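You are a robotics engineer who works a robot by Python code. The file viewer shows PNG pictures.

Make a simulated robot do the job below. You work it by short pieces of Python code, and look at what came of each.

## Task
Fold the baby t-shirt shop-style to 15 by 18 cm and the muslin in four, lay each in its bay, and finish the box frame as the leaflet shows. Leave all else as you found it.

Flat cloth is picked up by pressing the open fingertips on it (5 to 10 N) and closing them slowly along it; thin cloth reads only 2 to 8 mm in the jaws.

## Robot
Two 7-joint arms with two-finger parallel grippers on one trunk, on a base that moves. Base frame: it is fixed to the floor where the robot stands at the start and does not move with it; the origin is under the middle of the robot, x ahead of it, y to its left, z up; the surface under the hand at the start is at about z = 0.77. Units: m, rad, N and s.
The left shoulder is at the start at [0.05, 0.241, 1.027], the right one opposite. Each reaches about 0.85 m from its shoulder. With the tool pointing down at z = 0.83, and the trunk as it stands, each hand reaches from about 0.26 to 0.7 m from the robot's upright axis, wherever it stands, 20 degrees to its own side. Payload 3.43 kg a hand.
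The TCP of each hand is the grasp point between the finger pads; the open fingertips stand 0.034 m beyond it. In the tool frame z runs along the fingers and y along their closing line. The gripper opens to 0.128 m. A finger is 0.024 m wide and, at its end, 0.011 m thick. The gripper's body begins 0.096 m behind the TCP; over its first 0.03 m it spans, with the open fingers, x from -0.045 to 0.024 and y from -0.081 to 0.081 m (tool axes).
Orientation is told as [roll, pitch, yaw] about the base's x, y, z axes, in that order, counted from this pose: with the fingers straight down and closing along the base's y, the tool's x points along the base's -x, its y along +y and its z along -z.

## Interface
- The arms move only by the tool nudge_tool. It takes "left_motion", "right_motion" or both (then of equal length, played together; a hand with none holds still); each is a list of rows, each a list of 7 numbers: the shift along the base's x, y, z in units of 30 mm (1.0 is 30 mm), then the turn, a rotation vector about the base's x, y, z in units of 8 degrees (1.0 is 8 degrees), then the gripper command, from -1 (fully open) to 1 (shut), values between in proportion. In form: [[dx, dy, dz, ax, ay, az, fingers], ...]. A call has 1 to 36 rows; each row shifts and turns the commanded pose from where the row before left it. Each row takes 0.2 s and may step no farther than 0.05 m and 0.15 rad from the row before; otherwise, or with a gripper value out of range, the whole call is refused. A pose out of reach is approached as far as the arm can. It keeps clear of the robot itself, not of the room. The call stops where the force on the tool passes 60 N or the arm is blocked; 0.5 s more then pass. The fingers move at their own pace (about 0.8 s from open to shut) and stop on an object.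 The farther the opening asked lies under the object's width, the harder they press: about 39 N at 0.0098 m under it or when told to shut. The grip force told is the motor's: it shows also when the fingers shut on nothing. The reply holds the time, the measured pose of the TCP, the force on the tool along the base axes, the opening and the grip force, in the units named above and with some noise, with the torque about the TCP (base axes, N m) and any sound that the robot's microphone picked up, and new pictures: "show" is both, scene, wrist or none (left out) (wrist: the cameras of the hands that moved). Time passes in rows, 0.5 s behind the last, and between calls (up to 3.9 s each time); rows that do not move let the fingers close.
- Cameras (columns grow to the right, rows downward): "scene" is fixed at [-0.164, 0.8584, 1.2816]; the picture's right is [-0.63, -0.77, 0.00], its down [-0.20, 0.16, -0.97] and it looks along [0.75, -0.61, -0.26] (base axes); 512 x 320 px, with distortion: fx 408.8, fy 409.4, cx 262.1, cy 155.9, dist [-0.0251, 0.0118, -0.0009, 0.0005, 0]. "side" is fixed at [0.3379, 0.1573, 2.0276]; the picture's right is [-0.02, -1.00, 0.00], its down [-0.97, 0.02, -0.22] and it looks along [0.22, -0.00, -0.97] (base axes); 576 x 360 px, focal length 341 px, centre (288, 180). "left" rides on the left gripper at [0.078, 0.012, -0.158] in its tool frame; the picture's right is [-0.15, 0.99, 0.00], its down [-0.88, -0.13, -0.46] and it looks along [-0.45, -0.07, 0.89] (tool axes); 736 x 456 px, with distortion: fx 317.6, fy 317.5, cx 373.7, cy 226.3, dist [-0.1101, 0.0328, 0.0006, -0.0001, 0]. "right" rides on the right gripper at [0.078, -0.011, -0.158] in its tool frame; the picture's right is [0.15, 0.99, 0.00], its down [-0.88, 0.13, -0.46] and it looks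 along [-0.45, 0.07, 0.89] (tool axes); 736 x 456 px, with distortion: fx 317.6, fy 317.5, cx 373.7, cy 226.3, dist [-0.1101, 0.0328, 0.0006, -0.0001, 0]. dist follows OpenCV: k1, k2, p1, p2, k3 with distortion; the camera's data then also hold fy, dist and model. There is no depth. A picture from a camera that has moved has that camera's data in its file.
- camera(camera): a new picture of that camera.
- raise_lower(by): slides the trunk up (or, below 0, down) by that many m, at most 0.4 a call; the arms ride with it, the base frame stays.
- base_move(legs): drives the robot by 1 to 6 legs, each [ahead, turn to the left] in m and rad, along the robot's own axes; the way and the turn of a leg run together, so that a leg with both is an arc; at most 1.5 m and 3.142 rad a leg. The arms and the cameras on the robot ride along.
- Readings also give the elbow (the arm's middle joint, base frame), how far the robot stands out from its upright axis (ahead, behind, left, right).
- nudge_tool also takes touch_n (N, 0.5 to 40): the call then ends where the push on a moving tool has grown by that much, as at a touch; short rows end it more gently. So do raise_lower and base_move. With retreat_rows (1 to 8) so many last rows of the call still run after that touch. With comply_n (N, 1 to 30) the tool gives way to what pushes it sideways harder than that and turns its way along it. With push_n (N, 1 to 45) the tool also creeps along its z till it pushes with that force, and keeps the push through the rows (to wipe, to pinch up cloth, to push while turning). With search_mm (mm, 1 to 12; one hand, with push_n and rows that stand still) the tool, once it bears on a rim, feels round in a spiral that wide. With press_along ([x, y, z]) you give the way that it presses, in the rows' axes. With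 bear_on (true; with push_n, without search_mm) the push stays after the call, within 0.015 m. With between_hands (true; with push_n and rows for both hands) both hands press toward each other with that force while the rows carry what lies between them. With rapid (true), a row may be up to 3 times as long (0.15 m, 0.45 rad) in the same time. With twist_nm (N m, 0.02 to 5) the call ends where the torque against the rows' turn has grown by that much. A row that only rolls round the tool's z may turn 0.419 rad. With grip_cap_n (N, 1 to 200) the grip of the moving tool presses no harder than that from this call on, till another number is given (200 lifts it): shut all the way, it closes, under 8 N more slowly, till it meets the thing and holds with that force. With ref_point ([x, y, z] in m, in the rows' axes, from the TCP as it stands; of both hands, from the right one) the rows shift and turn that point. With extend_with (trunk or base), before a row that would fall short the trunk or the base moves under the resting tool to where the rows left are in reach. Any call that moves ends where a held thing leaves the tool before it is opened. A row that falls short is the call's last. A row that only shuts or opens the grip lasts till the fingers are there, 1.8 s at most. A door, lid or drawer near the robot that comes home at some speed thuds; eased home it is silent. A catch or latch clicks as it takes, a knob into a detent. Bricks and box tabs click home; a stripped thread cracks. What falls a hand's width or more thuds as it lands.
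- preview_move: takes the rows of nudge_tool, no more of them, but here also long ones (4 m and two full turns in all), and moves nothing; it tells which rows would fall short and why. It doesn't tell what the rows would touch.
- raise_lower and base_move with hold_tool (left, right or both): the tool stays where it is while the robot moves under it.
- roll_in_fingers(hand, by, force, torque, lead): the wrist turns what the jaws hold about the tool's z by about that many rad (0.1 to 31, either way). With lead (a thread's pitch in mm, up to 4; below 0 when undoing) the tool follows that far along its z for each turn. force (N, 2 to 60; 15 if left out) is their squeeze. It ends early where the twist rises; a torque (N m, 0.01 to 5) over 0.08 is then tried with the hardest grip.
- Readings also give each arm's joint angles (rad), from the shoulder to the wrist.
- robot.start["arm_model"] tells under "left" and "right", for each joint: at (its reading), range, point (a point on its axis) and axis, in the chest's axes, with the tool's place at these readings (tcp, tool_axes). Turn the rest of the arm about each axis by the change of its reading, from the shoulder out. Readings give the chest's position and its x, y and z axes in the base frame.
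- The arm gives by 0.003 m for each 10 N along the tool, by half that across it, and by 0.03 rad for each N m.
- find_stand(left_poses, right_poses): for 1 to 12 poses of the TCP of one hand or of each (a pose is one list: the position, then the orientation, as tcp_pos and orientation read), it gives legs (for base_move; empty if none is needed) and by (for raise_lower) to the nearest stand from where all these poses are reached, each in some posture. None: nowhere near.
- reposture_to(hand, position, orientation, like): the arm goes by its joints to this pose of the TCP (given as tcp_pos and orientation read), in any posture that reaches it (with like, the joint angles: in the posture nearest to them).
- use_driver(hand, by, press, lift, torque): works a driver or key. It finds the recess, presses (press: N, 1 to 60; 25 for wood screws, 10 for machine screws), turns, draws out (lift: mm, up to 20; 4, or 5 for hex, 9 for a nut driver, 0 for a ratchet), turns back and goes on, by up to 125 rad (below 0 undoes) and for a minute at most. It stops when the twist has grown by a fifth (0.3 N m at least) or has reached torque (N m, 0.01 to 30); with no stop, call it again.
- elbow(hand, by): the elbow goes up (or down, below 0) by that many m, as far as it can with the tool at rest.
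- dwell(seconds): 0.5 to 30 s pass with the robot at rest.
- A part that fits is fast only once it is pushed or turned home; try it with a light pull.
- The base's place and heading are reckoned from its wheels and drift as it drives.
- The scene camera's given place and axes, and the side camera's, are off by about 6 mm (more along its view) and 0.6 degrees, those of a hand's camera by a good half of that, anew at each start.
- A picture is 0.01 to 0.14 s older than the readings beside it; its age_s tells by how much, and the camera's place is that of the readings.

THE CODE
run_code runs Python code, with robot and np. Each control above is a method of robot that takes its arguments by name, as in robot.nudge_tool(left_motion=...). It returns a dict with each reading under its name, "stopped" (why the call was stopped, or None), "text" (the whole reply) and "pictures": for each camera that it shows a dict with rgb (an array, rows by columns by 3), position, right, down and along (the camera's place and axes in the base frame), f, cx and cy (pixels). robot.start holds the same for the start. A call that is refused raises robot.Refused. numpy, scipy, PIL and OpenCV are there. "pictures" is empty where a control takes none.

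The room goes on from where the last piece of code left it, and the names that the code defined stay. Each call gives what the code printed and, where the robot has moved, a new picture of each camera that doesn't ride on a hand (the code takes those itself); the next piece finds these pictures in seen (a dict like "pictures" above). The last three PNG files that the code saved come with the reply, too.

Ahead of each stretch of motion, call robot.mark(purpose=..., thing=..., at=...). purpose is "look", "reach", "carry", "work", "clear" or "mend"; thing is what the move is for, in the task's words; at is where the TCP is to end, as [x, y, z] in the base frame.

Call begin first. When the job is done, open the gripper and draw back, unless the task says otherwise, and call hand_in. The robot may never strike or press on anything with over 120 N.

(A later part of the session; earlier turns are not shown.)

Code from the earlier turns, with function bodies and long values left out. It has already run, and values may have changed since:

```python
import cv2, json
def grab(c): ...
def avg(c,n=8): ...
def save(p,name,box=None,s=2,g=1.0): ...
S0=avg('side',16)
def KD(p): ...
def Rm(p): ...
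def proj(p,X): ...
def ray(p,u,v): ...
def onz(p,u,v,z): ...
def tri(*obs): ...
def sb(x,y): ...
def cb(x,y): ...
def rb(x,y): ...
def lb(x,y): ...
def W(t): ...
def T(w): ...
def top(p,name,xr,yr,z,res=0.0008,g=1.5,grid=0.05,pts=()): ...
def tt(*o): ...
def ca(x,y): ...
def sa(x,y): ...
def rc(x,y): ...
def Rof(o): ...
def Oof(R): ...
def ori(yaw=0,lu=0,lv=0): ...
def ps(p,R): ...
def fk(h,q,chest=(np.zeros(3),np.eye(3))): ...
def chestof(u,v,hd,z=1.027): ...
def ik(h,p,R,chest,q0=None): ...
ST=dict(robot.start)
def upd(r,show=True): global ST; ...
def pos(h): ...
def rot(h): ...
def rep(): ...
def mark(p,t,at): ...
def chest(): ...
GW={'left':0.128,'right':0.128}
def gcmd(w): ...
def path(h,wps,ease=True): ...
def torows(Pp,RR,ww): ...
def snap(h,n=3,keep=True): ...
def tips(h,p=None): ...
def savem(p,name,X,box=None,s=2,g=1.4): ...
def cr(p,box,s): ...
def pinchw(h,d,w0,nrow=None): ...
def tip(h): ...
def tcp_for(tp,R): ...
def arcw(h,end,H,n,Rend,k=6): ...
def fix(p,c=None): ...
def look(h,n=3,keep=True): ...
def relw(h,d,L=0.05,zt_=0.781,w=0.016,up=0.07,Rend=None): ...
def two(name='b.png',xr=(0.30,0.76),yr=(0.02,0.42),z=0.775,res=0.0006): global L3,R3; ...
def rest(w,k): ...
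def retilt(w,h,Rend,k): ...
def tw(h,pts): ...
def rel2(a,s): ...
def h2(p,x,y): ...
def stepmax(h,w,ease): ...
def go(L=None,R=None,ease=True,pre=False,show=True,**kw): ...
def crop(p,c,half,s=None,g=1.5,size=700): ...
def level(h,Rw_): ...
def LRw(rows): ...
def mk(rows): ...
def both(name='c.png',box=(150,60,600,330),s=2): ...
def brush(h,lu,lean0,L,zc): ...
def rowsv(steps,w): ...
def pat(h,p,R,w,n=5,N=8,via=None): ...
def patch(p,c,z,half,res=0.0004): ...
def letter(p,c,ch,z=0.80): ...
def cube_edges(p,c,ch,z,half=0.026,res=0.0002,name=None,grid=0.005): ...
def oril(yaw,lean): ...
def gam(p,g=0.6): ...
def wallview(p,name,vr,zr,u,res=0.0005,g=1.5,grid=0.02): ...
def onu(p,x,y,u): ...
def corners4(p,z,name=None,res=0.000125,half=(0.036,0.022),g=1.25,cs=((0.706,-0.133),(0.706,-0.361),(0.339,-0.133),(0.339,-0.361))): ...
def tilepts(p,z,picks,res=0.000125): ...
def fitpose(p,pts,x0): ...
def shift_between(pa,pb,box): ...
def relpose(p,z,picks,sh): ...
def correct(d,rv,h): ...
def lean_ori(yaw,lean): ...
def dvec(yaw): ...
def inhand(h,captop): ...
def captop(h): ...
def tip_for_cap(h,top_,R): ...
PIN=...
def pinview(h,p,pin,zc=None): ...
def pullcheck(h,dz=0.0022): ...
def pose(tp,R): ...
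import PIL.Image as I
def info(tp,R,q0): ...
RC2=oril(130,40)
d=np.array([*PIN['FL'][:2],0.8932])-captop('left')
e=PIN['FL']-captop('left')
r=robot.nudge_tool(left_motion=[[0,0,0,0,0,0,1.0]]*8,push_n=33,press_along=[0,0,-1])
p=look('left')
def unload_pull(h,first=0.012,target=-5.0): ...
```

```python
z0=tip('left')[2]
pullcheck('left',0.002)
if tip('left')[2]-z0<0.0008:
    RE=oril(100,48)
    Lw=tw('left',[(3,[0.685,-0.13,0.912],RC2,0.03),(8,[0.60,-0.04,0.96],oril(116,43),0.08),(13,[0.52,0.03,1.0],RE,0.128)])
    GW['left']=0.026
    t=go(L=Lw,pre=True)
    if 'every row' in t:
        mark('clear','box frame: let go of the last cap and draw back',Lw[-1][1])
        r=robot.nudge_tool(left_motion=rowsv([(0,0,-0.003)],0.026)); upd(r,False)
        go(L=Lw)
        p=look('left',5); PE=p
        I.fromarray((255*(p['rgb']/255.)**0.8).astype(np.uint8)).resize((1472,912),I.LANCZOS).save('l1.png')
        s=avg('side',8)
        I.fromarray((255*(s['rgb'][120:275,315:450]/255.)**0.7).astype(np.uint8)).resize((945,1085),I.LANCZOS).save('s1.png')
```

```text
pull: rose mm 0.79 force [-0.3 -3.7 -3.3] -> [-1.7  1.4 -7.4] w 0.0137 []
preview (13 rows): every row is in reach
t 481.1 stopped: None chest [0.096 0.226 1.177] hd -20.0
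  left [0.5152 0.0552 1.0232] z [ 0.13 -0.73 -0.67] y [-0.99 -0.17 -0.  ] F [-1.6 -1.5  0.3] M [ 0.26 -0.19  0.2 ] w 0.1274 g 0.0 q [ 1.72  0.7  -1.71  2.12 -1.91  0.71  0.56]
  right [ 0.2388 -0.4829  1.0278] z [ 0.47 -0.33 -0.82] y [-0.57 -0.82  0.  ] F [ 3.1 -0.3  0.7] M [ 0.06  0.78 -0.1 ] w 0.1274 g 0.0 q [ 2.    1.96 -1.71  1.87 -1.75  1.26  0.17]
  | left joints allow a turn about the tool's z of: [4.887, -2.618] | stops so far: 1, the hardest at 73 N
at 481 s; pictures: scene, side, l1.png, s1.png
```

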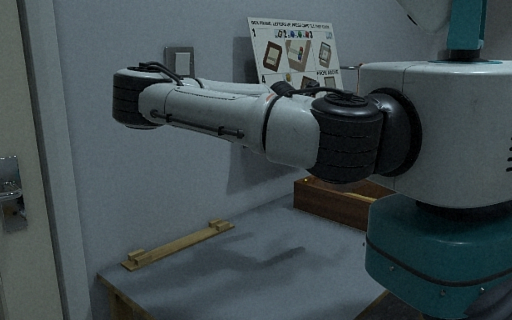

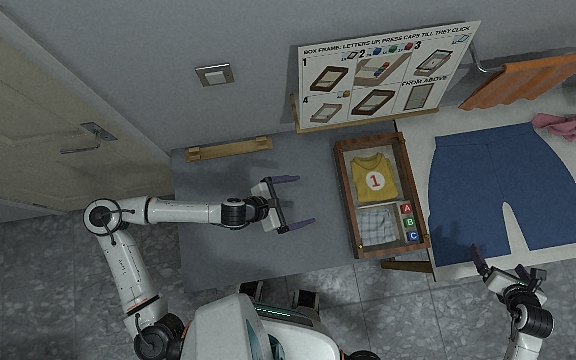

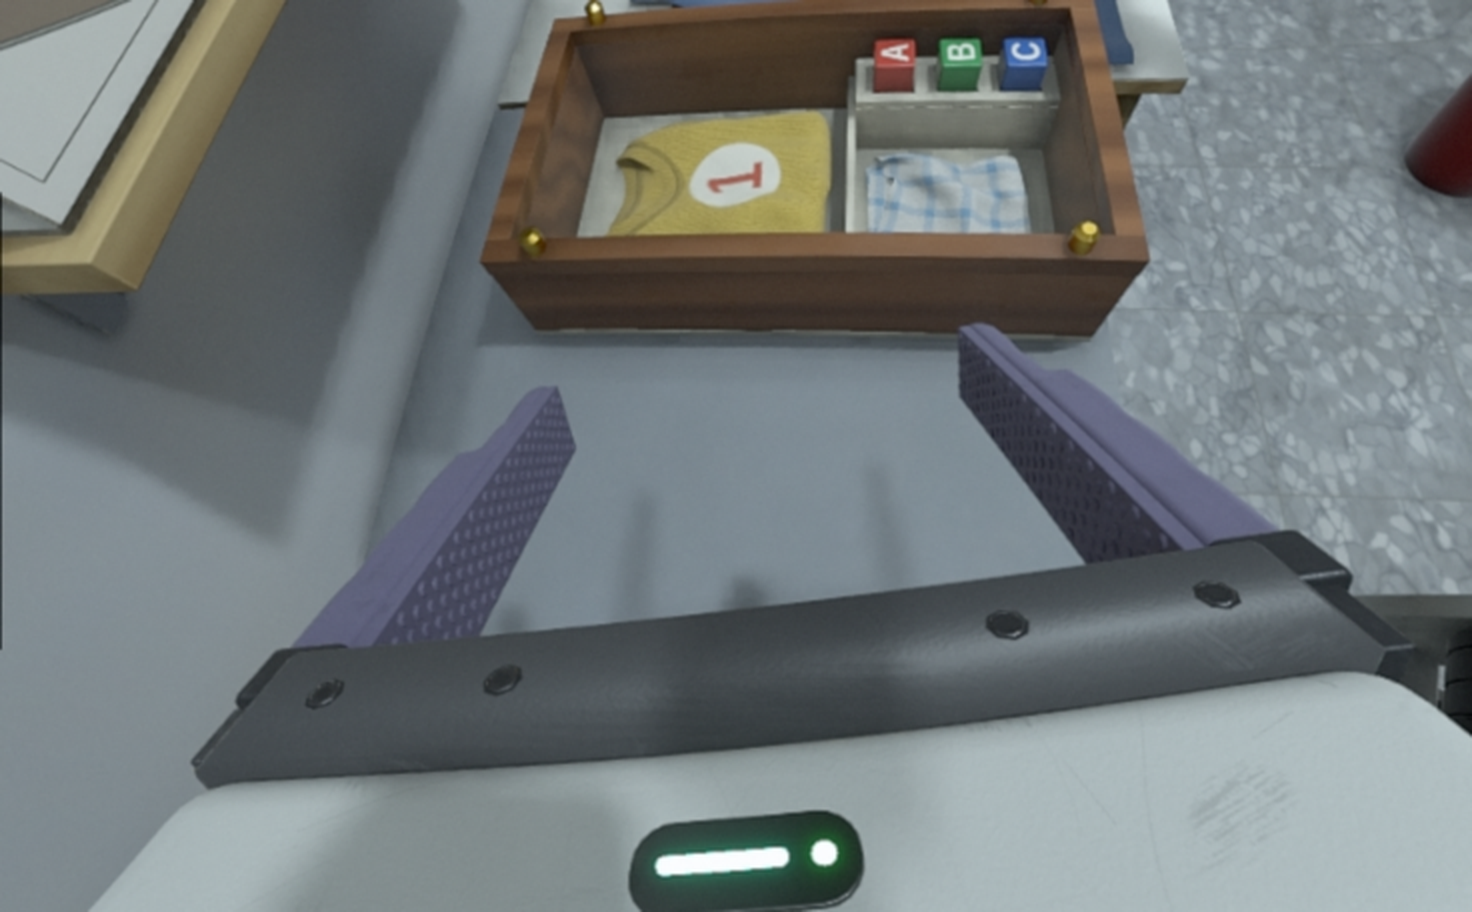

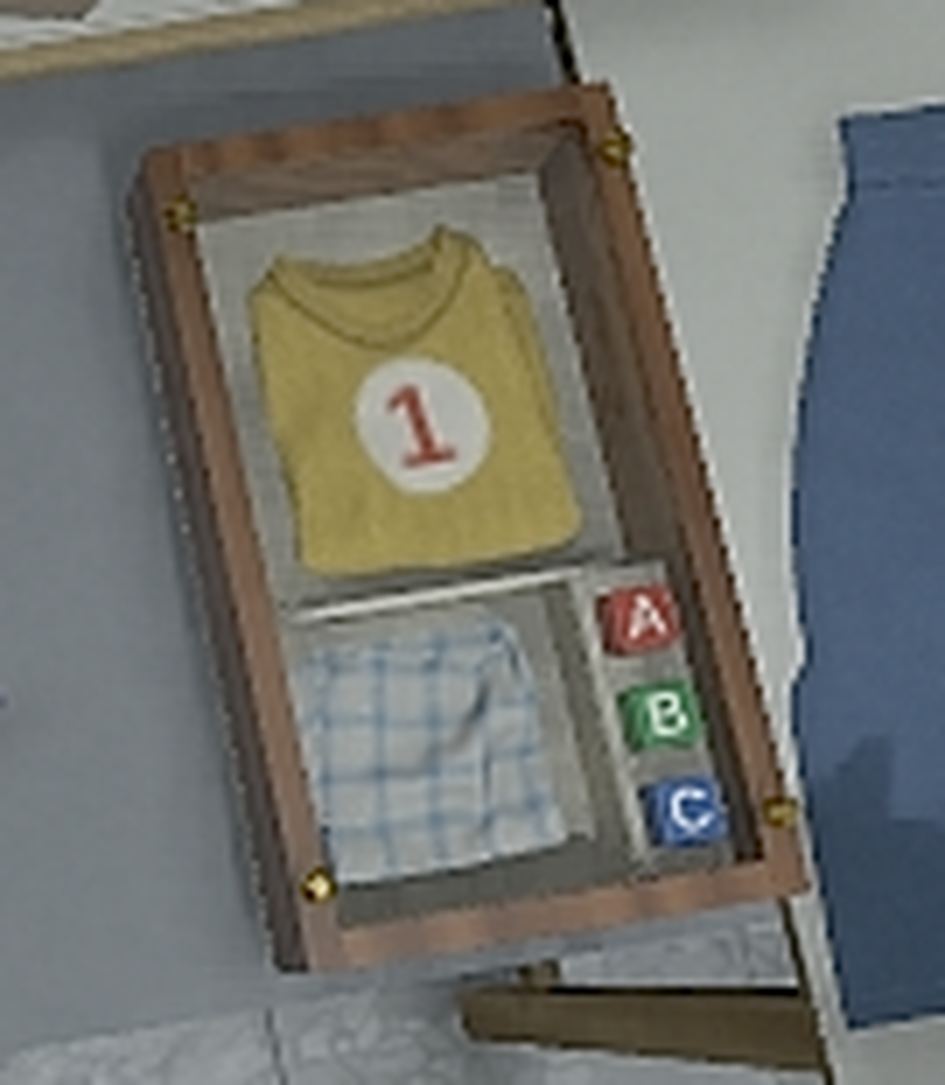

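```python
s=avg('side',10)
I.fromarray((255*(s['rgb'][12:135,285:490]/255.)**0.8).astype(np.uint8)).resize((1435,861),I.LANCZOS).save('s1.png')
st=robot.start['pictures']
a=st['side']['rgb'] if 'side' in st else S0['rgb']
I.fromarray(np.vstack([(255*(np.asarray(a)/255.)**0.7).astype(np.uint8),(255*(s['rgb']/255.)**0.7).astype(np.uint8)])).resize((1152,1440),I.LANCZOS).save('s2.png')
# elevation views of the two left caps (plane v = const through the pins)
def elev(p,u0,v0):
    us=np.arange(u0+0.02,u0-0.02,-0.00008); zs=np.arange(0.895,0.855,-0.00008)
    X=W(np.stack(np.broadcast_arrays(us[None,:],np.array(v0),zs[:,None]),-1))
    uu=proj(p,X).astype(np.float32)
    a=np.ascontiguousarray(np.clip(cv2.remap(p['rgb'].astype(np.float32),uu[...,0],uu[...,1],cv2.INTER_CUBIC)*1.4,0,255).astype(np.uint8))[:500,:500]
    a=np.ascontiguousarray(a)
    for z in (0.867,0.882):
        r_=int((0.895-z)/0.00008); cv2.line(a,(0,r_),(60,r_),(0,255,255),1); cv2.line(a,(440,r_),(500,r_),(0,255,255),1)
    return a
I.fromarray(np.hstack([elev(PE,0.6923,-0.136),elev(PE,0.3522,-0.133),elev(PE,0.691,-0.3625)])).save('l2.png')
```

```text
at 481 s; pictures: s1.png, s2.png, l2.png
```

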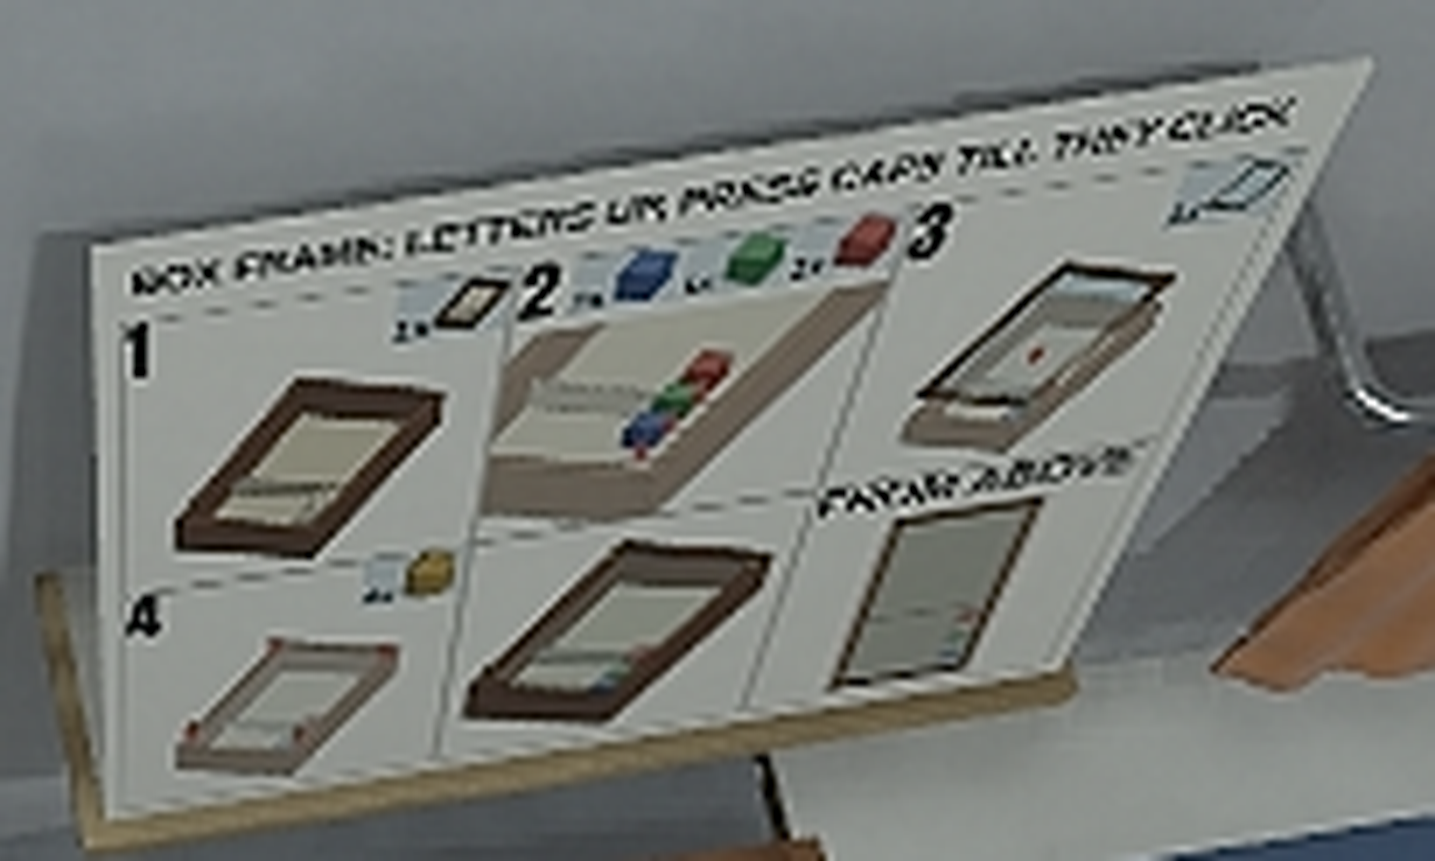

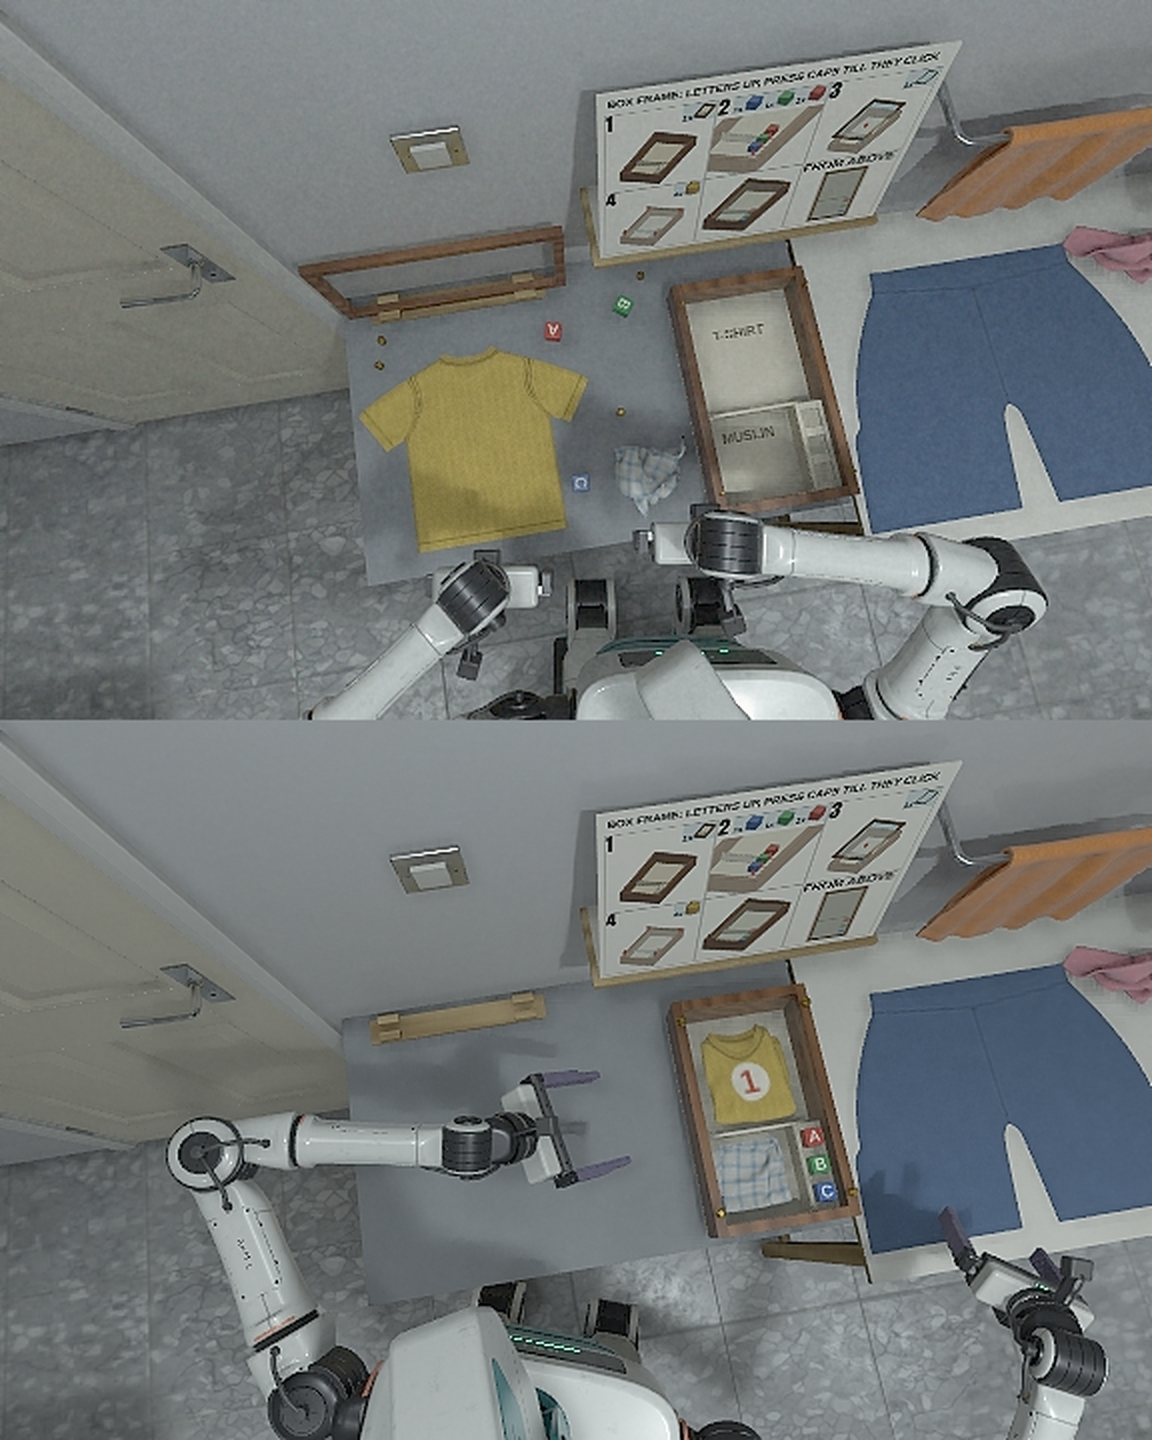

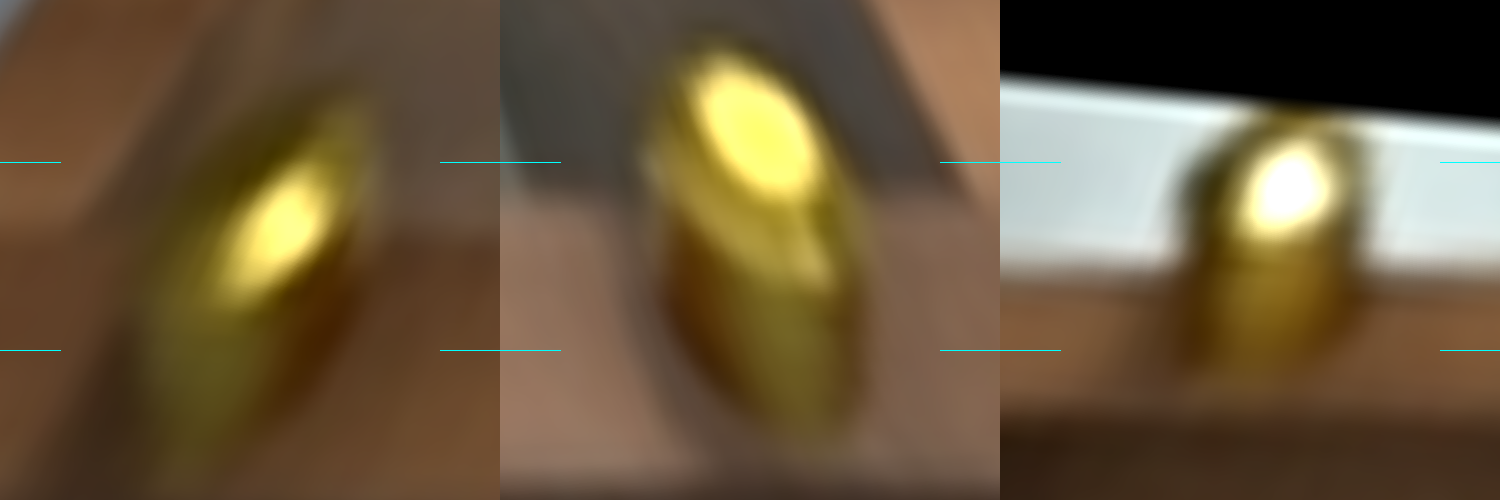

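Request:
hand_in()

```text
Handed in.
```

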